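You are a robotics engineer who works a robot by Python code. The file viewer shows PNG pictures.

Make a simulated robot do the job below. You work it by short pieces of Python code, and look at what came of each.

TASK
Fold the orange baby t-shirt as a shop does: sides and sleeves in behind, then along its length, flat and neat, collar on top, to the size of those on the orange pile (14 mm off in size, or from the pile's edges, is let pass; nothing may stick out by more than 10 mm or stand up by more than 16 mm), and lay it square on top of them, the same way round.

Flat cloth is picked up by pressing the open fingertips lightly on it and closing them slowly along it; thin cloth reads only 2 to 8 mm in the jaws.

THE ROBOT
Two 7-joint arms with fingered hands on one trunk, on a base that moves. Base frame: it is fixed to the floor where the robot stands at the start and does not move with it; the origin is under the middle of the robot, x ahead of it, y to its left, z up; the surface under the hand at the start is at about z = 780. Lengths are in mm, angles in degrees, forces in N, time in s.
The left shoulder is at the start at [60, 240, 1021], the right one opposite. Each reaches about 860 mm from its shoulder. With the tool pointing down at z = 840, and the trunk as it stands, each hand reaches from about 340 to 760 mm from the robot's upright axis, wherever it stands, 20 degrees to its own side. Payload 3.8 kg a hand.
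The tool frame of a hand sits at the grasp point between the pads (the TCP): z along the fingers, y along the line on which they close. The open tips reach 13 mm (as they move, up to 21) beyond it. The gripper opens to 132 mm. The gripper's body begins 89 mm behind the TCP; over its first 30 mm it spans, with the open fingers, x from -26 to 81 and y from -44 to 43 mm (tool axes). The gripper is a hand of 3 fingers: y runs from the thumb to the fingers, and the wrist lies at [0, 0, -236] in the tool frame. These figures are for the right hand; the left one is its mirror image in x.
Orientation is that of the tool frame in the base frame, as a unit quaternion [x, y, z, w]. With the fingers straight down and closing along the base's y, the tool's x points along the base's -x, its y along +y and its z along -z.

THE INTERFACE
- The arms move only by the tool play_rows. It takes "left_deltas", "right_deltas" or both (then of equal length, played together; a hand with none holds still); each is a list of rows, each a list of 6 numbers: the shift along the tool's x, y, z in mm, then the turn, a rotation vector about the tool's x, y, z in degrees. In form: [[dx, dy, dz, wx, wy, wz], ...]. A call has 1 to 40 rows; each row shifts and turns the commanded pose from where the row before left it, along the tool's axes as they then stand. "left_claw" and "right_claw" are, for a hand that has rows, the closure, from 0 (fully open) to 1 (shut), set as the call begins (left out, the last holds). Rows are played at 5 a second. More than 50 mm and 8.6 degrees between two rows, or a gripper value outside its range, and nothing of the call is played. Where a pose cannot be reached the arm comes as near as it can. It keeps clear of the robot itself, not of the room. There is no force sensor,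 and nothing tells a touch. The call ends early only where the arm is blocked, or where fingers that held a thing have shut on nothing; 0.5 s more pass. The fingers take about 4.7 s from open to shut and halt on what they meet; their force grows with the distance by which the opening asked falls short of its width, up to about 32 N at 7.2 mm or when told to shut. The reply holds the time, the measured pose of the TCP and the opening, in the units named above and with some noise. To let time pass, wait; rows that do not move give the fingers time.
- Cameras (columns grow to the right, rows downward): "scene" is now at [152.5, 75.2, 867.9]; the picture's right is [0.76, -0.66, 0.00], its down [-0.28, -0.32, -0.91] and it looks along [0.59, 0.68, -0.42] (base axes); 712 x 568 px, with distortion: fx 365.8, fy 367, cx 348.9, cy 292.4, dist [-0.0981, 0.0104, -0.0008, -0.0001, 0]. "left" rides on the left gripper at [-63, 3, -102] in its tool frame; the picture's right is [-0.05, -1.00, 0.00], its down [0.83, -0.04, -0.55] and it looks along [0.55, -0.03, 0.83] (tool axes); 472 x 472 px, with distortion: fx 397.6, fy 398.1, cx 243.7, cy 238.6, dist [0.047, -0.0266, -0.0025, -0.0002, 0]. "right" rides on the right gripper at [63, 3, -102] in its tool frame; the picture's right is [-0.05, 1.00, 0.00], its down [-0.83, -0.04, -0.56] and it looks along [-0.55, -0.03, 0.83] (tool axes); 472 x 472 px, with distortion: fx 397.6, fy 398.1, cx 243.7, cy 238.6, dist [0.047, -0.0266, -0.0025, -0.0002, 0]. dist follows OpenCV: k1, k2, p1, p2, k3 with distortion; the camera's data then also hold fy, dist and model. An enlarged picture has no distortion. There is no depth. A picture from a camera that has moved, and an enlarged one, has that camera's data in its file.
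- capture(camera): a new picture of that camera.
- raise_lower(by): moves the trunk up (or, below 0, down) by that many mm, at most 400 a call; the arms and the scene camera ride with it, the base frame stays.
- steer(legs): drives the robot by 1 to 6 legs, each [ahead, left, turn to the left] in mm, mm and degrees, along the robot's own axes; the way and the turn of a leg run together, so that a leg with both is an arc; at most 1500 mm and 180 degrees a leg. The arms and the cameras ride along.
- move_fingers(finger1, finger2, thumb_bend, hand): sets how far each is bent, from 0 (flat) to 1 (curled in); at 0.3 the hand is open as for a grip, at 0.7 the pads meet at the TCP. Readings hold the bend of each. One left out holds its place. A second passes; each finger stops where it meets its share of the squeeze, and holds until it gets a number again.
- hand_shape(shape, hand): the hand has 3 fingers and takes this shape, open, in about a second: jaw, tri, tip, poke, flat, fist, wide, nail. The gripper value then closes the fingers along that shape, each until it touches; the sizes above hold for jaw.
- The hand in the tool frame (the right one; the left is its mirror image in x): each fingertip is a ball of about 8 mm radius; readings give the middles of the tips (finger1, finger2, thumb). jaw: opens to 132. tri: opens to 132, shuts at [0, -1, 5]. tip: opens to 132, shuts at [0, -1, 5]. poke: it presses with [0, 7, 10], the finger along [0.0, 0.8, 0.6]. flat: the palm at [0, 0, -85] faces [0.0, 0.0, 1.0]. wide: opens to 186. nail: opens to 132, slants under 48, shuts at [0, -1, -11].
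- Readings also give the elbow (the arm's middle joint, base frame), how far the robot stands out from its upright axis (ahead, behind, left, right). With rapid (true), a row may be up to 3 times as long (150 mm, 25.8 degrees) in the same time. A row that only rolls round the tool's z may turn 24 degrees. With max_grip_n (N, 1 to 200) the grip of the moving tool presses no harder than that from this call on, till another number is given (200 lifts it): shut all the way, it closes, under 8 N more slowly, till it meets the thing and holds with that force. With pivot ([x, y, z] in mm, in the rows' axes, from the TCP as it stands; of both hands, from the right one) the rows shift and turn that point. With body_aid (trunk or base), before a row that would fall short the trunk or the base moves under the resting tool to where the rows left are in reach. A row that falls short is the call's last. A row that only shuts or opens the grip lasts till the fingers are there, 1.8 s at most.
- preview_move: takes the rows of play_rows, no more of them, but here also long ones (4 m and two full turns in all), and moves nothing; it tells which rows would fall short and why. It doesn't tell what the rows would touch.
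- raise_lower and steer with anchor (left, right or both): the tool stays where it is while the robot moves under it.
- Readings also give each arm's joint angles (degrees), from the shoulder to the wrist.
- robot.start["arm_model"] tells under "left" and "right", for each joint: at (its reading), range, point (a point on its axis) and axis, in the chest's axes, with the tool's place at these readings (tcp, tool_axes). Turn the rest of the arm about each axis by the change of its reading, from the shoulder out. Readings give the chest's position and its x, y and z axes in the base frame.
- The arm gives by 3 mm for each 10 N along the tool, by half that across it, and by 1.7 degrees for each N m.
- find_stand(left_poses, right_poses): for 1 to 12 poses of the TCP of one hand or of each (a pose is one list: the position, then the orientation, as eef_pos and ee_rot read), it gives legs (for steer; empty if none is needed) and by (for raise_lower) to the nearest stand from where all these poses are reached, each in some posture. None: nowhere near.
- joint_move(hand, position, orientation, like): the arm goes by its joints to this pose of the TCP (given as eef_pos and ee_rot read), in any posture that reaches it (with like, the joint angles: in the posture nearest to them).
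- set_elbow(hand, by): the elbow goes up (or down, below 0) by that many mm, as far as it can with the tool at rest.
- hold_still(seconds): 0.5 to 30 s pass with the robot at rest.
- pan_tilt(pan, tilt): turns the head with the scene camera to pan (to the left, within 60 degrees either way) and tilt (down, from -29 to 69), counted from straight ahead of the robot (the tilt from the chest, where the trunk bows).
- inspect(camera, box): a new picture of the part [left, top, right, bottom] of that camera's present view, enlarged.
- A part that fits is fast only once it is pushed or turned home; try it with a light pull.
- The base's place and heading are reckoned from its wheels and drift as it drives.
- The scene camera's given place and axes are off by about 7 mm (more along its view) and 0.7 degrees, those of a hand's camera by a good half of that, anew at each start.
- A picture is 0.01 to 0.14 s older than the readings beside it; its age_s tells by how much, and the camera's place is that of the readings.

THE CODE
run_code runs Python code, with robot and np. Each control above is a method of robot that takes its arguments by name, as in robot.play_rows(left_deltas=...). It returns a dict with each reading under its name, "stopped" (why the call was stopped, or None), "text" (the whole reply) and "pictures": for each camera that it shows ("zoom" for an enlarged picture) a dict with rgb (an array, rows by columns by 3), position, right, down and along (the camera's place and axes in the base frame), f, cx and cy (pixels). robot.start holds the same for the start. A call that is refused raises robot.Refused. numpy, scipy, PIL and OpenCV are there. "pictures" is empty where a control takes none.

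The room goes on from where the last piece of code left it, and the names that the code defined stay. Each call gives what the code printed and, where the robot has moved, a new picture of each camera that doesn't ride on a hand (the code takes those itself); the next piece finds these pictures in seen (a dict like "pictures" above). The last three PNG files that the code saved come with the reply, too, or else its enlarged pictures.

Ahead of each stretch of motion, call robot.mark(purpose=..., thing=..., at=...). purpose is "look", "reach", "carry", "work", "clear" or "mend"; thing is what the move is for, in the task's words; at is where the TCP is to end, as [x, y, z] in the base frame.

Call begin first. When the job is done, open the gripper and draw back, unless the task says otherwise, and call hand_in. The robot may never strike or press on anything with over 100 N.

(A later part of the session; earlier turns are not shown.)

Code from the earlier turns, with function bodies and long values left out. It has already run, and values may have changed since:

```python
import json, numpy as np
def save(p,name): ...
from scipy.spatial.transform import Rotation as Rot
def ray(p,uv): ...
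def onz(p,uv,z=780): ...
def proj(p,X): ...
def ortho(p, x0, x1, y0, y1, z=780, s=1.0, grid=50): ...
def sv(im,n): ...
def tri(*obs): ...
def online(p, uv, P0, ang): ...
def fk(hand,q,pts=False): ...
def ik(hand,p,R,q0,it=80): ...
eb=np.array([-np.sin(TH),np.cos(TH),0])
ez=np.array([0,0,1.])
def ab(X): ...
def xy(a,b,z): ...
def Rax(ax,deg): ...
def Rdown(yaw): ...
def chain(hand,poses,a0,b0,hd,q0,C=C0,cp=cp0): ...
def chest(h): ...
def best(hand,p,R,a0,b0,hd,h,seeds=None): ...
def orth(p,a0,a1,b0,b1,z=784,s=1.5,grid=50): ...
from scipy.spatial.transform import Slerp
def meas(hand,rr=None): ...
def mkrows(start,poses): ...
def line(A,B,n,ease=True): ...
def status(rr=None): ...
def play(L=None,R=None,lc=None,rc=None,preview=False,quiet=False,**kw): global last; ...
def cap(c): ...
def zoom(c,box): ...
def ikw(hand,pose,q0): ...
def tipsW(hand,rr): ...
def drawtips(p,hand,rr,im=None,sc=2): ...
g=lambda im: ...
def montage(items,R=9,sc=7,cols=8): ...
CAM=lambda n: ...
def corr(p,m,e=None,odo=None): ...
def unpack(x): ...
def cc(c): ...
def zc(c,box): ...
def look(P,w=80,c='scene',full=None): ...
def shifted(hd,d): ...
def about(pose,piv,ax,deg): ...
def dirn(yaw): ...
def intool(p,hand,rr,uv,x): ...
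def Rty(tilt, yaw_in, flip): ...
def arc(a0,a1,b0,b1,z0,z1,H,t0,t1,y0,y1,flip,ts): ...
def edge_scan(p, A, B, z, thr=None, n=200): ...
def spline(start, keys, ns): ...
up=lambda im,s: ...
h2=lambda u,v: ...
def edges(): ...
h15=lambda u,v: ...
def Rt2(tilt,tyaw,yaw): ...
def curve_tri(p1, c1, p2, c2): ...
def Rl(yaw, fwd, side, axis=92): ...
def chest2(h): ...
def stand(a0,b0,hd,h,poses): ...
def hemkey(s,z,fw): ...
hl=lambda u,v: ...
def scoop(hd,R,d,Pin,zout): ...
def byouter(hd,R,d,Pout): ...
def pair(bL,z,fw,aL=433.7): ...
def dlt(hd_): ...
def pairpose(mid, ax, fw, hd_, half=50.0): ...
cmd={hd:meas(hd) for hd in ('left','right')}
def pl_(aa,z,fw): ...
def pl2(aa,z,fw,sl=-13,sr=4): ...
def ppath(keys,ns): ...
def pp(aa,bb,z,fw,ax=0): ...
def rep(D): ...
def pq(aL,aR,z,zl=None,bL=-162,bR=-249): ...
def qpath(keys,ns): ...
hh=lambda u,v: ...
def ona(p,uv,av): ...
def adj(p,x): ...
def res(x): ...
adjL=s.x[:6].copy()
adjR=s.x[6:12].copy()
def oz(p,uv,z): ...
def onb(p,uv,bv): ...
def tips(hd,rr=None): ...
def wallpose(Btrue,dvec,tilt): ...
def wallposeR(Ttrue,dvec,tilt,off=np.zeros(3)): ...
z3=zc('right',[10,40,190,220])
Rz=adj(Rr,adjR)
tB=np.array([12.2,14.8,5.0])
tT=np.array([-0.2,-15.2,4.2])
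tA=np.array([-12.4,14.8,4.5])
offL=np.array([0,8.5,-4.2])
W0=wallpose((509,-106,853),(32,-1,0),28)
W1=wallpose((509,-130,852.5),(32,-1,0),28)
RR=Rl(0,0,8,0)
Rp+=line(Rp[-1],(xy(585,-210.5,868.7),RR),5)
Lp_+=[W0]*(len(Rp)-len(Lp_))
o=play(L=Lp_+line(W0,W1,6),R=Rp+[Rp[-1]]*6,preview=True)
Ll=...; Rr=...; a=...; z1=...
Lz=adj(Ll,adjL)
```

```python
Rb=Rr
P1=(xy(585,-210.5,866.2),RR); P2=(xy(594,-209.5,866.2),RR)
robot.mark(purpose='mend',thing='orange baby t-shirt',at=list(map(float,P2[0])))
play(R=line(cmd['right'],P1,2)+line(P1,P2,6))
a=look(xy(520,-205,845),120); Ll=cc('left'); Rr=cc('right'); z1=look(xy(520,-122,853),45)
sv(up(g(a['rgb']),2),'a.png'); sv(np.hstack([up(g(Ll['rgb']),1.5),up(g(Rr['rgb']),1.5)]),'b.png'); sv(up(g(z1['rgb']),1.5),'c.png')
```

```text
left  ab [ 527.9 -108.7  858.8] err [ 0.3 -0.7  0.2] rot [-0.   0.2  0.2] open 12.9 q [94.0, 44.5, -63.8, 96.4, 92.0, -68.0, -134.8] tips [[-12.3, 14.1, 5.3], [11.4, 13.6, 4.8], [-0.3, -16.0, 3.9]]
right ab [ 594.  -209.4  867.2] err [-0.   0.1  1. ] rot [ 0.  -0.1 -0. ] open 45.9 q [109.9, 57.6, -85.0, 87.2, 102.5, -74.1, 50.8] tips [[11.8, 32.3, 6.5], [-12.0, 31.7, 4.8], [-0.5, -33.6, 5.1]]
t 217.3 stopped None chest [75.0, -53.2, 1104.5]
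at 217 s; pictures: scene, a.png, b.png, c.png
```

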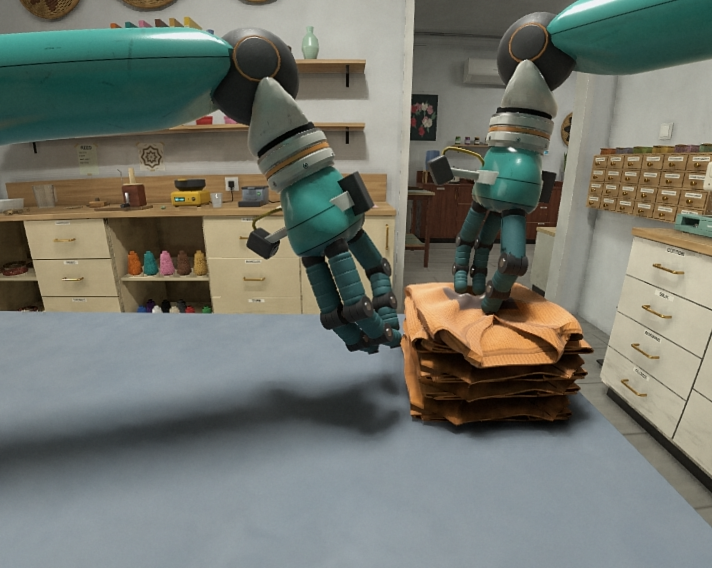

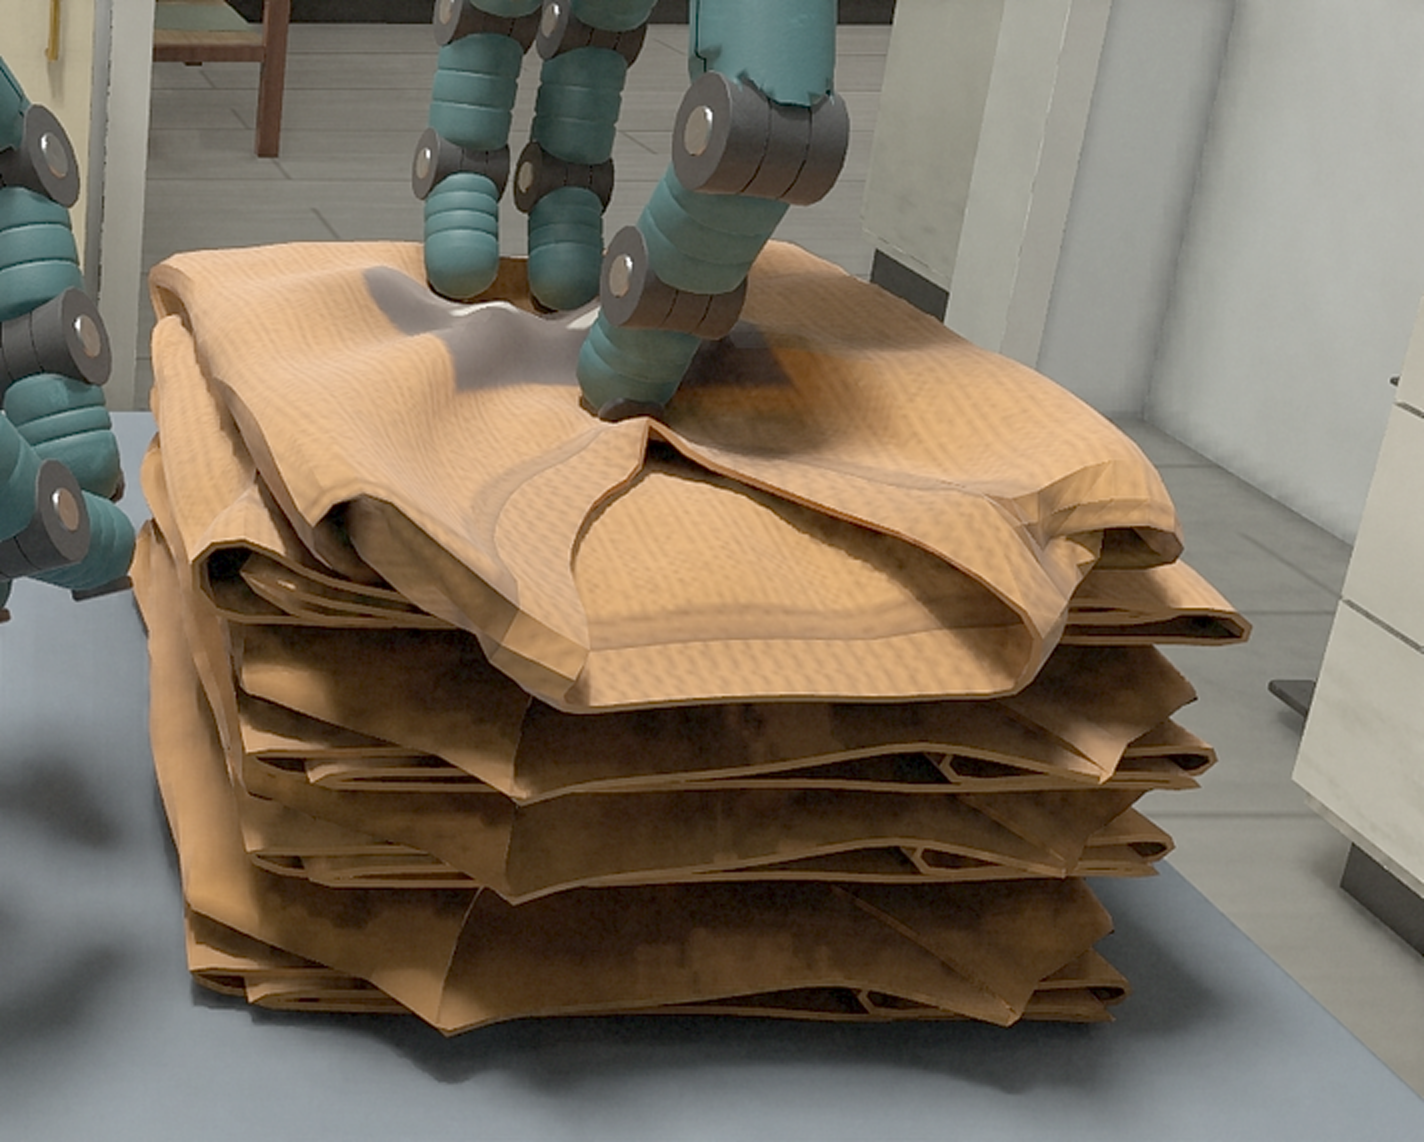

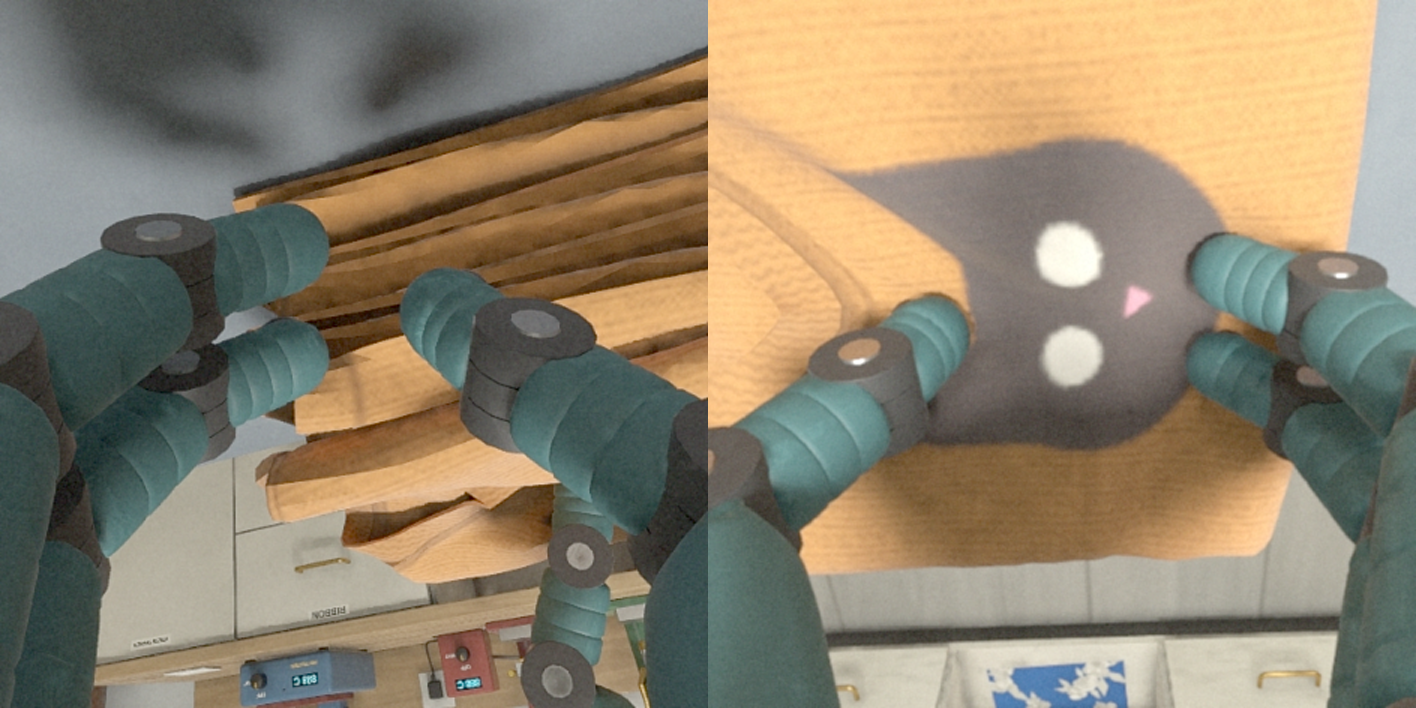

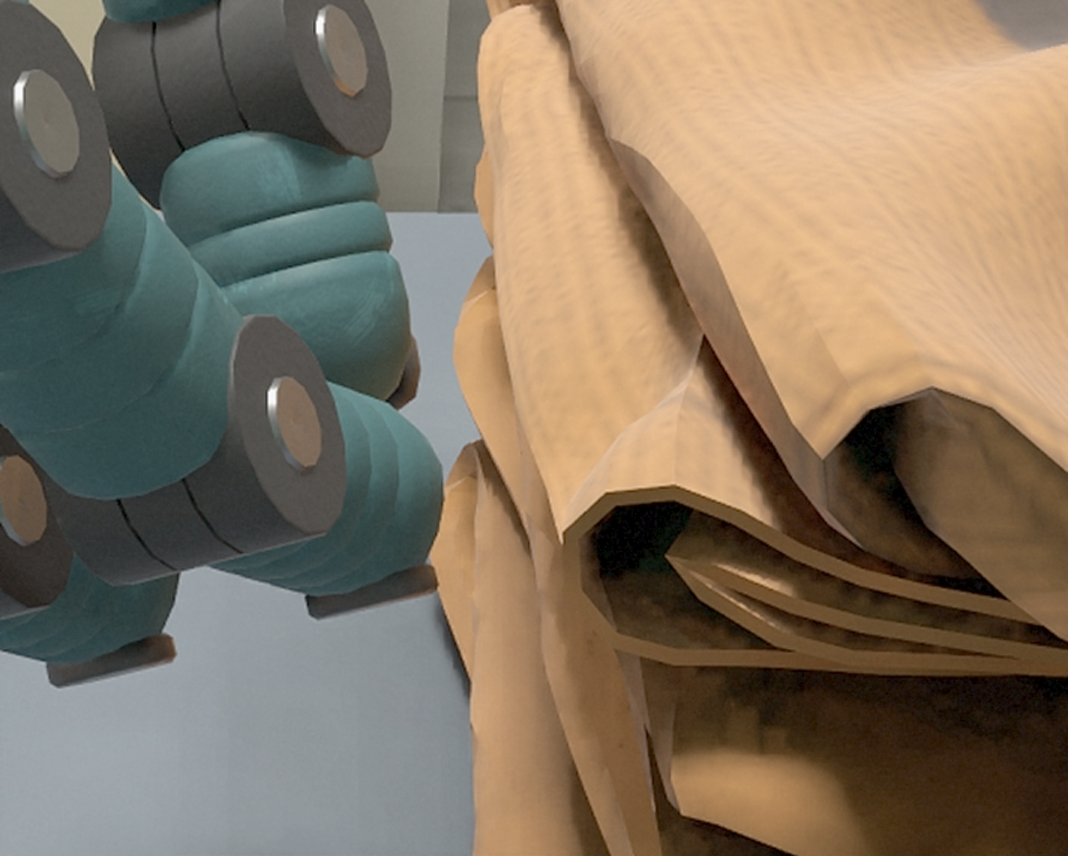

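```python
W1=(cmd['left'][0]-23.5*eb-0.5*ez,cmd['left'][1])
robot.mark(purpose='mend',thing='orange baby t-shirt',at=list(map(float,W1[0])))
P3=(xy(594,-209.5,871),RR)
L=line(cmd['left'],W1,6)+[W1]*3
R=[cmd['right']]*4+line(cmd['right'],P3,5,ease=False)
play(L=L,R=R)
a=look(xy(520,-205,845),120); Ll=cc('left'); Rr=cc('right'); z1=look(xy(520,-130,853),45)
sv(up(g(a['rgb']),2),'a.png'); sv(np.hstack([up(g(Ll['rgb']),1.5),up(g(Rr['rgb']),1.5)]),'b.png'); sv(up(g(z1['rgb']),1.5),'c.png')
```

```text
left  ab [ 527.7 -131.6  858.5] err [-0.  -0.1  0.4] rot [-0.   0.2  0.2] open 12.9 q [95.2, 41.0, -64.3, 94.0, 90.9, -68.0, -133.4] tips [[-12.3, 14.1, 5.3], [11.4, 13.6, 4.8], [-0.3, -16.0, 3.9]]
right ab [ 593.6 -209.5  871.5] err [-0.4  0.   0.5] rot [ 0.  -0.1  0.1] open 47.3 q [110.2, 57.8, -84.8, 87.4, 102.7, -74.5, 50.9] tips [[11.8, 32.3, 6.5], [-11.9, 32.0, 6.1], [0.3, -32.8, 3.6]]
t 219.4 stopped None chest [75.1, -53.2, 1104.5]
at 219 s; pictures: scene, a.png, b.png, c.png
```

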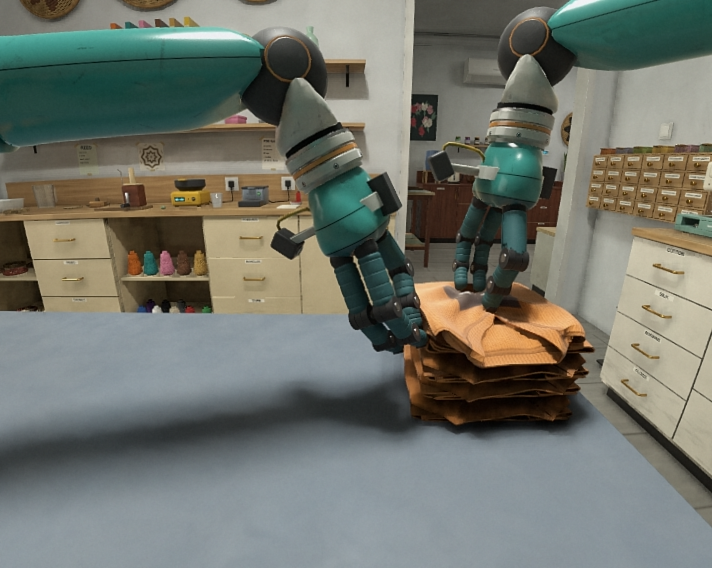

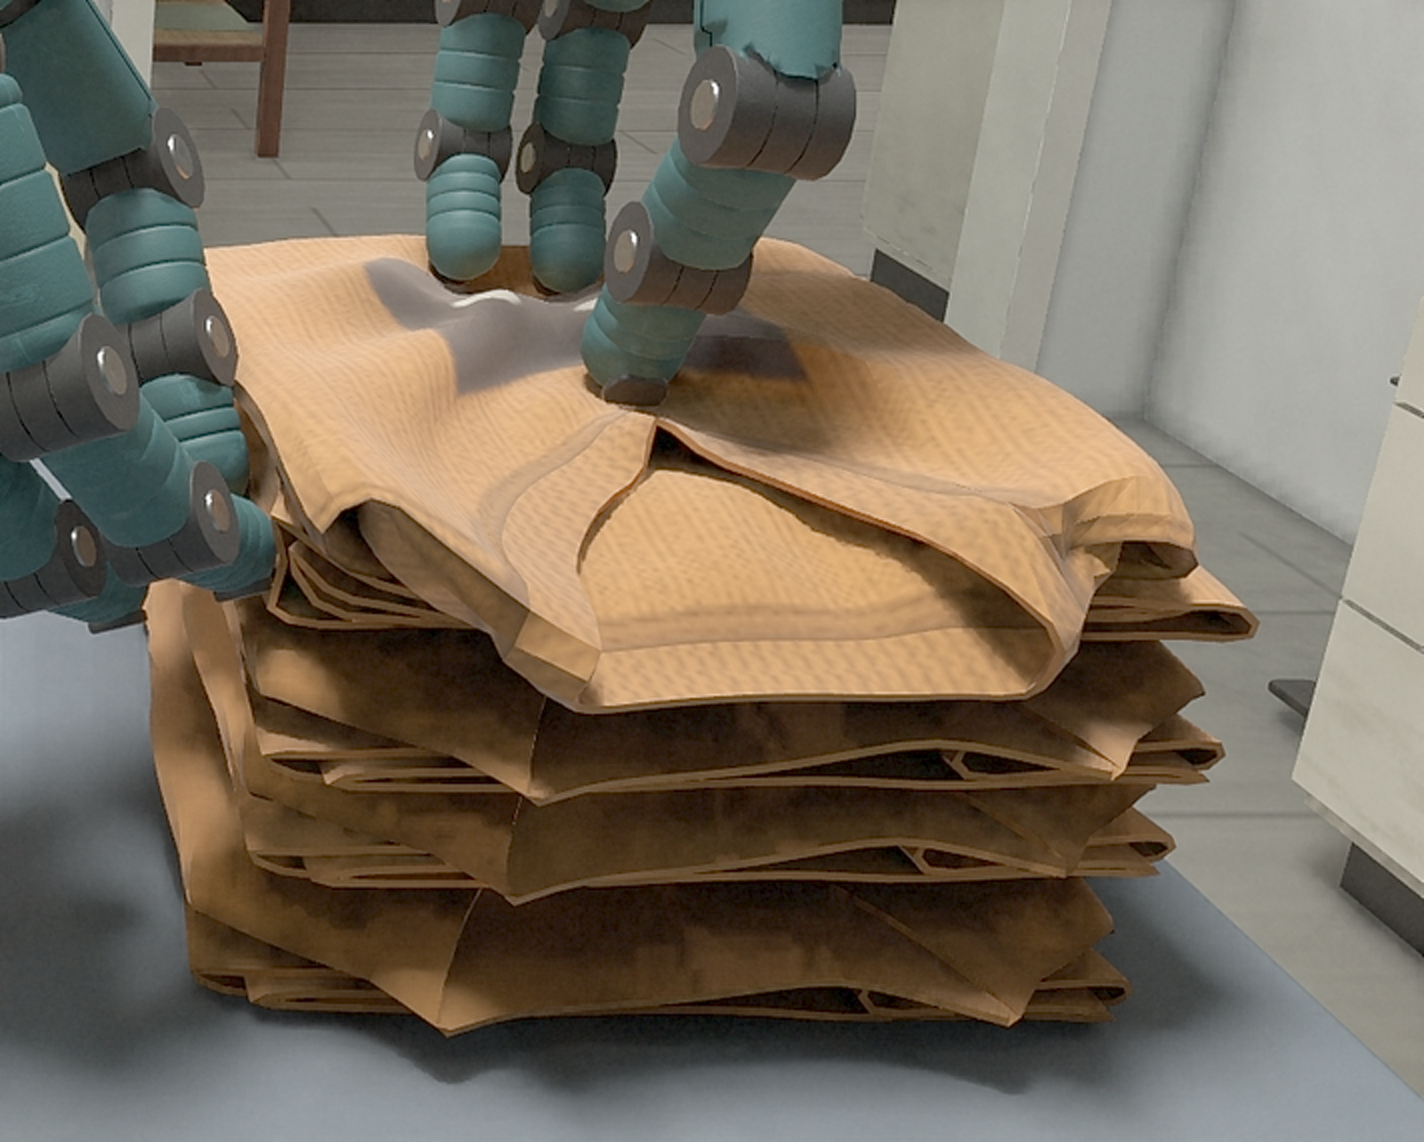

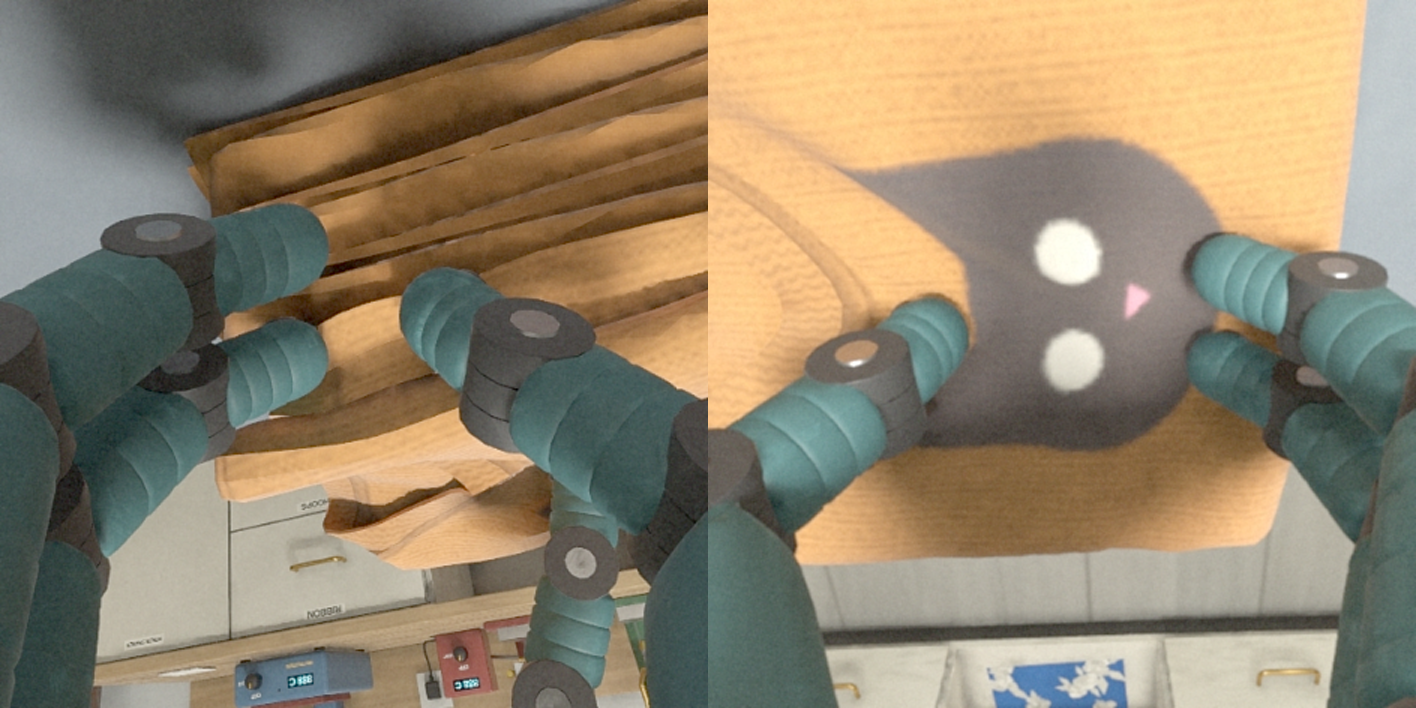

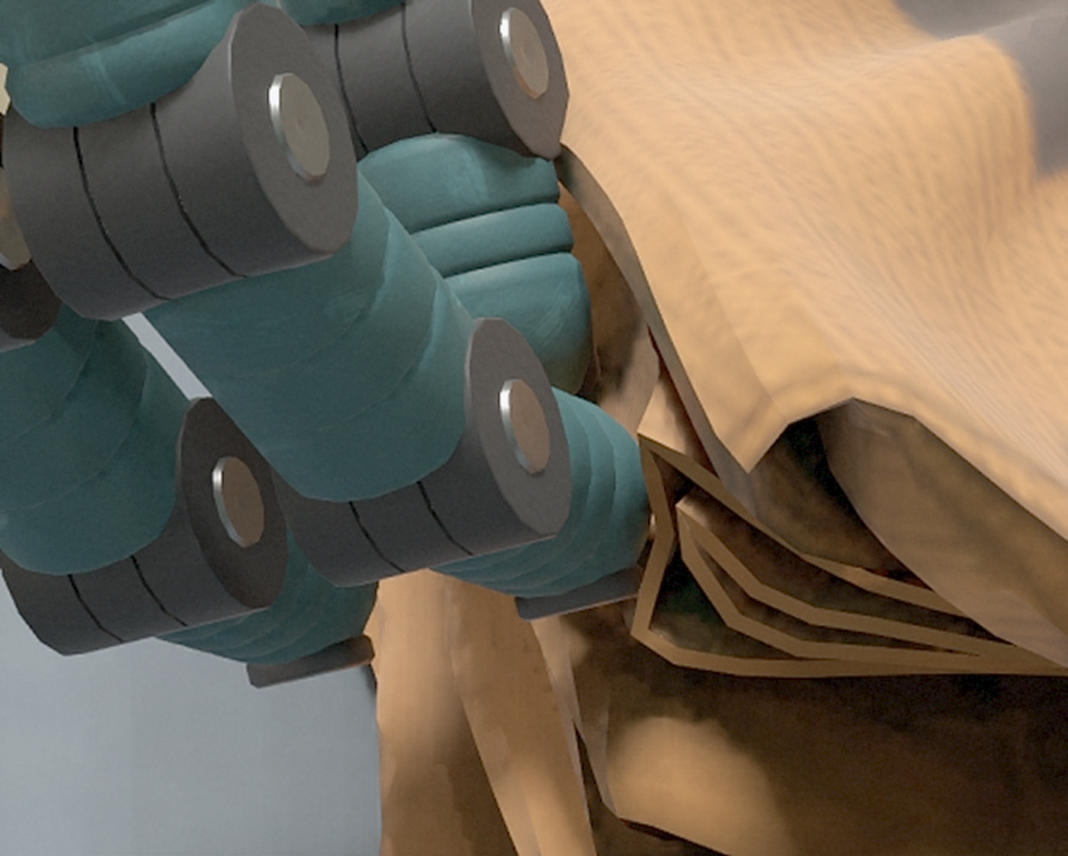

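```python
Pa=(xy(590,-209.5,874),RR); Pb=(xy(588,-209.5,893),RR)
robot.mark(purpose='clear',thing='orange baby t-shirt',at=list(map(float,Pb[0])))
R=line(cmd['right'],Pa,3,ease=False)+line(Pa,Pb,4,ease=False)
W2=(cmd['left'][0]+25*eb+1*ez,cmd['left'][1])
L=[cmd['left']]*7+line(cmd['left'],W2,6); R+=[Pb]*6
play(L=L,R=R)
a=look(xy(520,-205,845),120); Ll=cc('left'); Rr=cc('right'); z1=look(xy(520,-122,853),45)
sv(up(g(a['rgb']),2),'a.png'); sv(np.hstack([up(g(Ll['rgb']),1.5),up(g(Rr['rgb']),1.5)]),'b.png'); sv(up(g(z1['rgb']),1.5),'c.png')
```

```text
left  ab [ 528.1 -106.8  859.3] err [ 0.4 -0.3  0.2] rot [-0.   0.2  0.2] open 12.9 q [93.5, 44.7, -63.3, 96.6, 91.8, -68.4, -134.9] tips [[-12.3, 14.1, 5.3], [11.4, 13.6, 4.8], [-0.3, -16.0, 3.9]]
right ab [ 588.7 -209.8  893.4] err [ 0.7 -0.3  0.4] rot [ 0.  -0.1  0.1] open 47.3 q [112.6, 59.2, -85.0, 88.9, 104.4, -75.9, 51.5] tips [[11.8, 32.3, 6.5], [-11.9, 32.0, 6.1], [0.3, -32.8, 3.6]]
t 222.3 stopped None chest [74.9, -53.4, 1104.8]
at 222 s; pictures: scene, a.png, b.png, c.png
```

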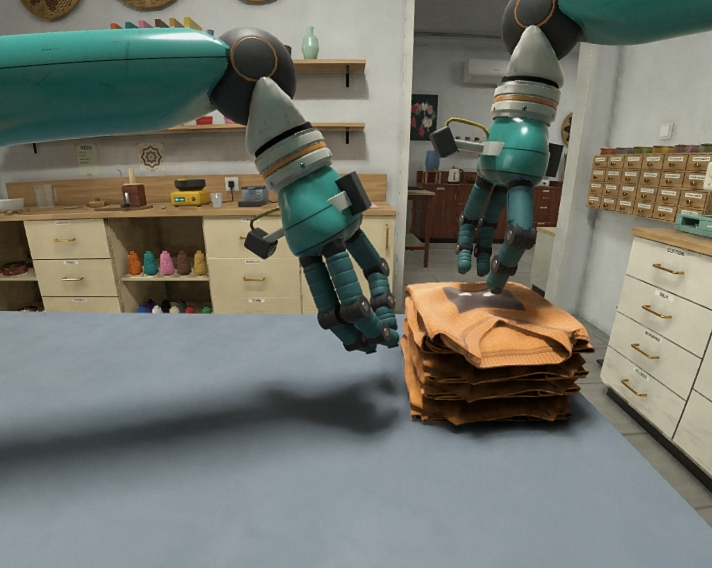

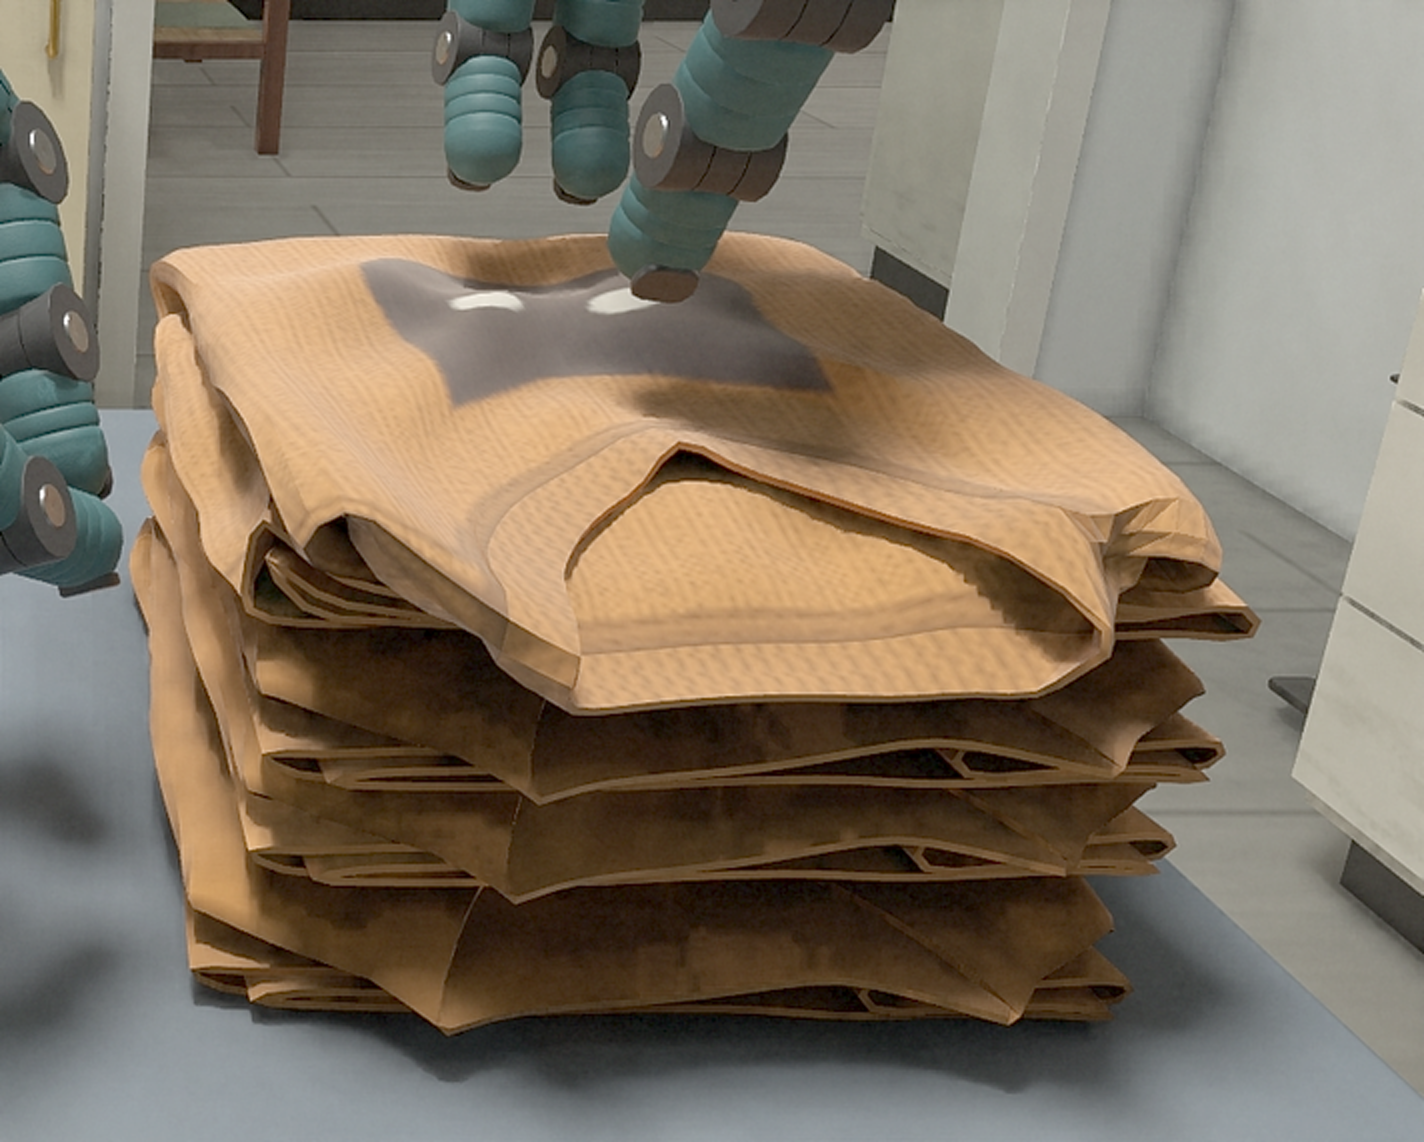

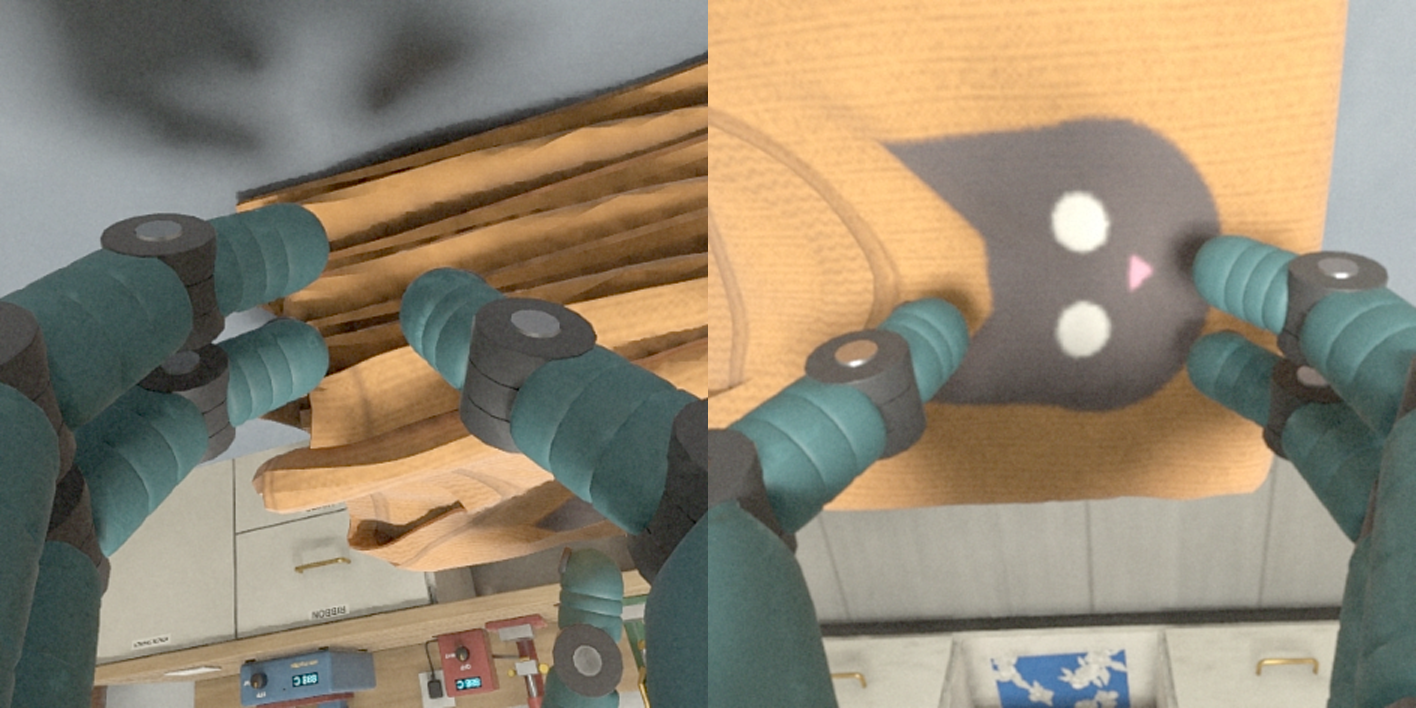

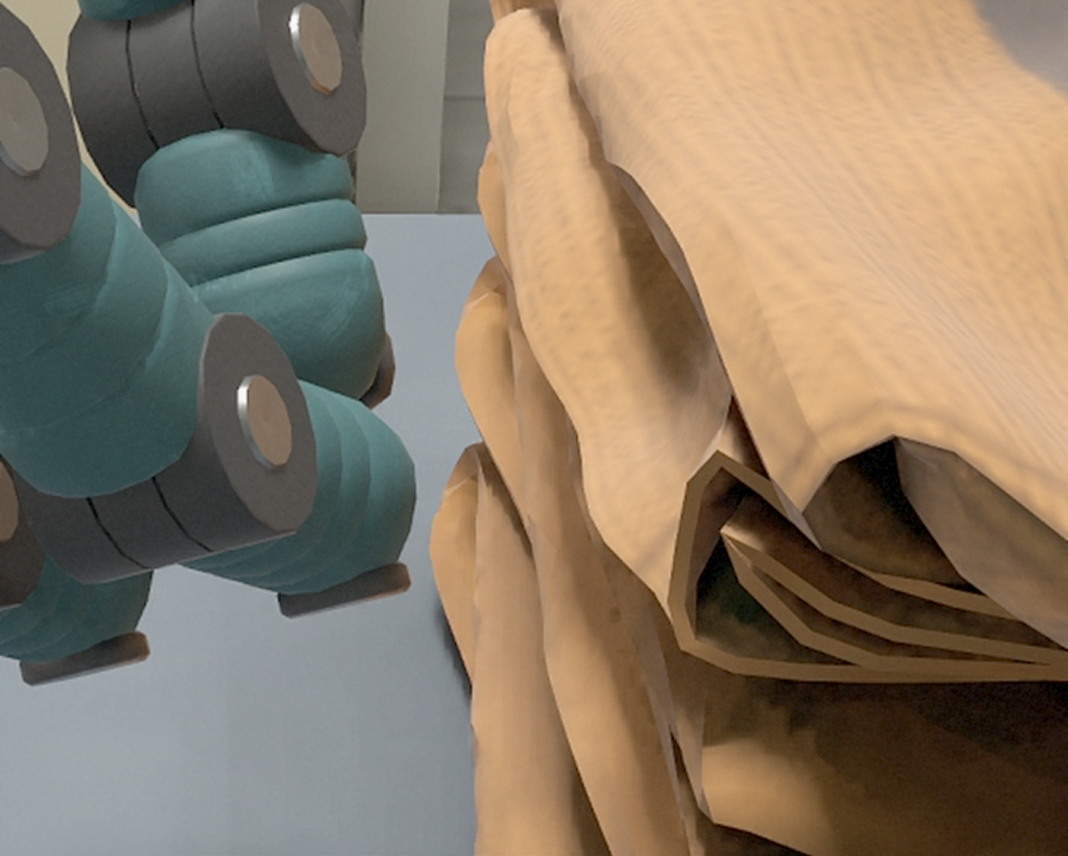

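```python
Lz=adj(Ll,adjL); Rz=adj(Rr,adjR*0.6)
z4=zc('left',[150,250,330,430]); z5=zc('right',[0,40,200,240]); z6=look(xy(500,-270,855),45)
sv(np.hstack([up(g(z4['rgb']),1.5),up(g(z5['rgb']),1.5)]),'a.png'); sv(up(g(z6['rgb']),1.5),'b.png')
_=rep({'earL':[(a,hh(452,406)),(Rz,h15(882-708,143))],'eyeL':[(a,hh(486,301)),(Rz,h15(1080-708,221))],'eyeR':[(a,hh(622,300)),(Rz,h15(1084-708,329))],
 'shL':[(z1,h15(893,437)),(Lz,h15(262,492))],'neckL':[(a,hh(575,708)),(Lz,h15(253,480))],'hemLtop':[(z1,h15(718,452)),(Lz,h15(310,447))],'hemLbot':[(z1,h15(672,620)),(Lz,h15(310,392))],'peak':[(a,hh(680,444)),(Lz,h15(461,502))]})
print('far edge',[np.round(ab(np.ravel(onz(Rz,h15(u-708,v),856))),1) for u,v in [(1347,5),(1337,130),(1326,240),(1270,470)]])
print('right edge',[np.round(ab(np.ravel(onz(Rz,h15(u-708,v),858))),1) for u,v in [(830,510),(950,508),(1100,498),(1240,492)]])
for uv in [(668,610),(630,570),(590,520),(578,440),(545,375),(520,310),(505,230),(500,140),(486,60)]:
    print(uv,*[np.round(ab(np.ravel(onz(z1,h15(*uv),z))),1) for z in (846,849)])
print('top edge')
for uv in [(800,510),(750,430),(718,360),(690,280),(650,215),(605,160),(575,80),(560,10)]:
    print(uv,*[np.round(ab(np.ravel(onz(z1,h15(*uv),z))),1) for z in (858,861,864)])
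```

```text
earL     [ 543.5 -173.4  861.7] [0.8, 0.8]
eyeL     [ 587.8 -192.6  865.9] [1.1, 1.1]
eyeR     [ 587.6 -219.7  866.1] [0.6, 0.6]
shL      [ 486.4 -140.5  866.7] [1.0, 1.0]
neckL    [ 466.7 -170.8  848.3] [1.6, 1.6]
hemLtop  [ 502. -133.  860.] [0.7, 0.7]
hemLbot  [ 503.6 -131.3  846.3] [1.5, 1.5]
peak     [ 523.6 -205.9  861.7] [1.1, 1.1]
far edge [array([ 647.5, -151.2,  856. ]), array([ 649.1, -176.2,  856. ]), array([ 650.1, -202.2,  856. ]), array([ 642.6, -273.3,  856. ])]
right edge [array([ 505.3, -280.1,  858. ]), array([ 542.8, -281.4,  858. ]), array([ 590.1, -279.9,  858. ]), array([ 633.4, -279.7,  858. ])]
(668, 610) [ 503.1 -130.1  846. ] [ 497.2 -128.8  849. ]
(630, 570) [ 509.6 -128.5  846. ] [ 503.6 -127.2  849. ]
(590, 520) [ 518.1 -127.1  846. ] [ 512.  -125.8  849. ]
(578, 440) [ 532.7 -128.7  846. ] [ 526.2 -127.4  849. ]
(545, 375) [ 545.4 -128.2  846. ] [ 538.7 -126.9  849. ]
(520, 310) [ 559.1 -128.4  846. ] [ 552.1 -127.1  849. ]
(505, 230) [ 577.4 -130.   846. ] [ 570.  -128.7  849. ]
(500, 140) [ 600.1 -133.2  846. ] [ 592.3 -131.8  849. ]
(486, 60) [ 622.5 -135.4  846. ] [ 614.2 -133.9  849. ]
top edge
(800, 510) [ 495.1 -137.2  858. ] [ 488.9 -135.6  861. ] [ 482.7 -134.   864. ]
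(750, 430) [ 508.6 -136.5  858. ] [ 502.1 -134.9  861. ] [ 495.6 -133.3  864. ]
(718, 360) [ 521.3 -136.8  858. ] [ 514.6 -135.2  861. ] [ 507.8 -133.6  864. ]
(690, 280) [ 537.2 -137.9  858. ] [ 530.1 -136.2  861. ] [ 523.  -134.6  864. ]
(650, 215) [ 551.2 -137.3  858. ] [ 543.8 -135.7  861. ] [ 536.3 -134.1  864. ]
(605, 160) [ 563.9 -135.9  858. ] [ 556.2 -134.3  861. ] [ 548.5 -132.7  864. ]
(575, 80) [ 584.  -136.8  858. ] [ 575.8 -135.2  861. ] [ 567.6 -133.6  864. ]
(560, 10) [ 603.3 -138.8  858. ] [ 594.7 -137.2  861. ] [ 586.1 -135.5  864. ]
at 222 s; pictures: a.png, b.png
```

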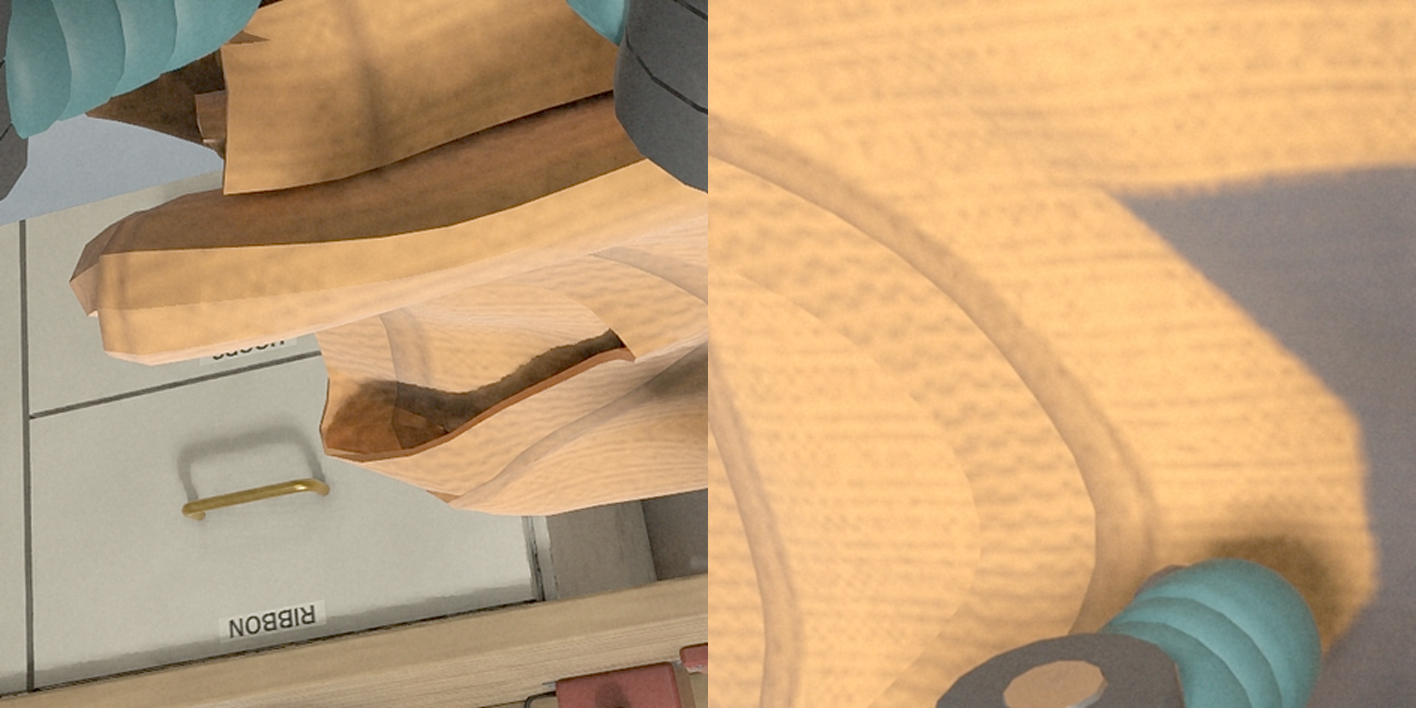

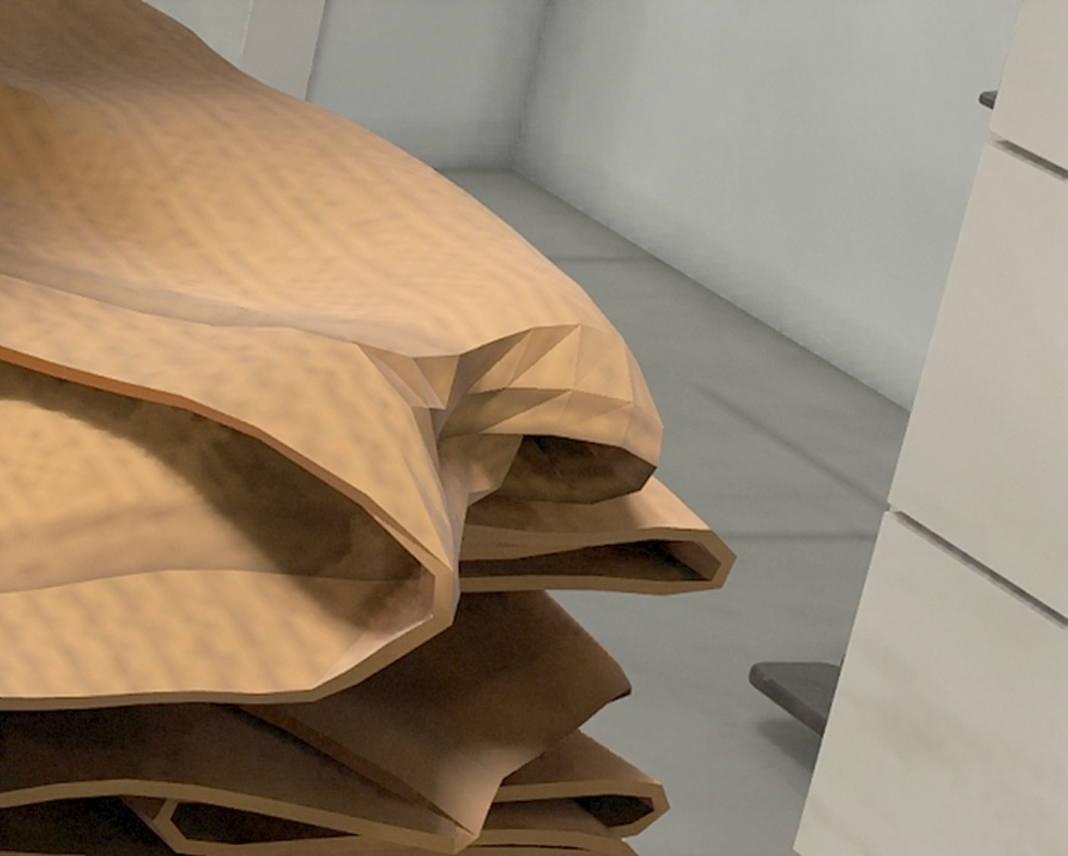

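```python
robot.mark(purpose='clear',thing='orange baby t-shirt',at=list(map(float,xy(560,-200,1005))))
RLf=Rl(-180,0,-6,0)
Lm=(cmd['left'][0]+25*eb+35*ez,Slerp([0,1],Rot.from_matrix([cmd['left'][1],RLf]))(0.2).as_matrix())
L=spline(cmd['left'],[Lm,(xy(550,-55,995),RLf)],[4,9])
R=line(cmd['right'],(xy(558,-205,1005),Rl(0,0,14,0)),13)
play(L=L,R=R,lc=0.2,rc=0.2)
a=look(xy(520,-205,845),120); Rr=cc('right'); Ll=cc('left')
zl=zc('left',[90,110,400,420]); zr=zc('right',[70,0,410,340])
sv(up(g(a['rgb']),2),'a.png'); sv(up(g(zl['rgb']),2),'b.png'); sv(up(g(zr['rgb']),2),'c.png')
```

```text
left  ab [550.  -55.4 994.7] err [ 0.  -0.4 -0.3] rot [-0.1 -0.   0.2] open 104.7 q [115.7, 43.5, -65.4, 86.6, 99.6, -95.6, -108.7] tips [[-11.5, 60.5, 4.9], [12.3, 59.9, 6.7], [-0.2, -61.8, 4.2]]
right ab [ 558.3 -205.2 1005.7] err [ 0.3 -0.2  0.7] rot [-0.  -0.3  0. ] open 103.7 q [119.7, 66.5, -78.2, 93.9, 113.9, -82.7, 53.3] tips [[11.3, 60.7, 5.1], [-13.0, 61.1, 5.6], [0.2, -60.7, 4.1]]
t 225.4 stopped None chest [74.8, -52.9, 1105.5]
at 225 s; pictures: scene, a.png, b.png, c.png
```

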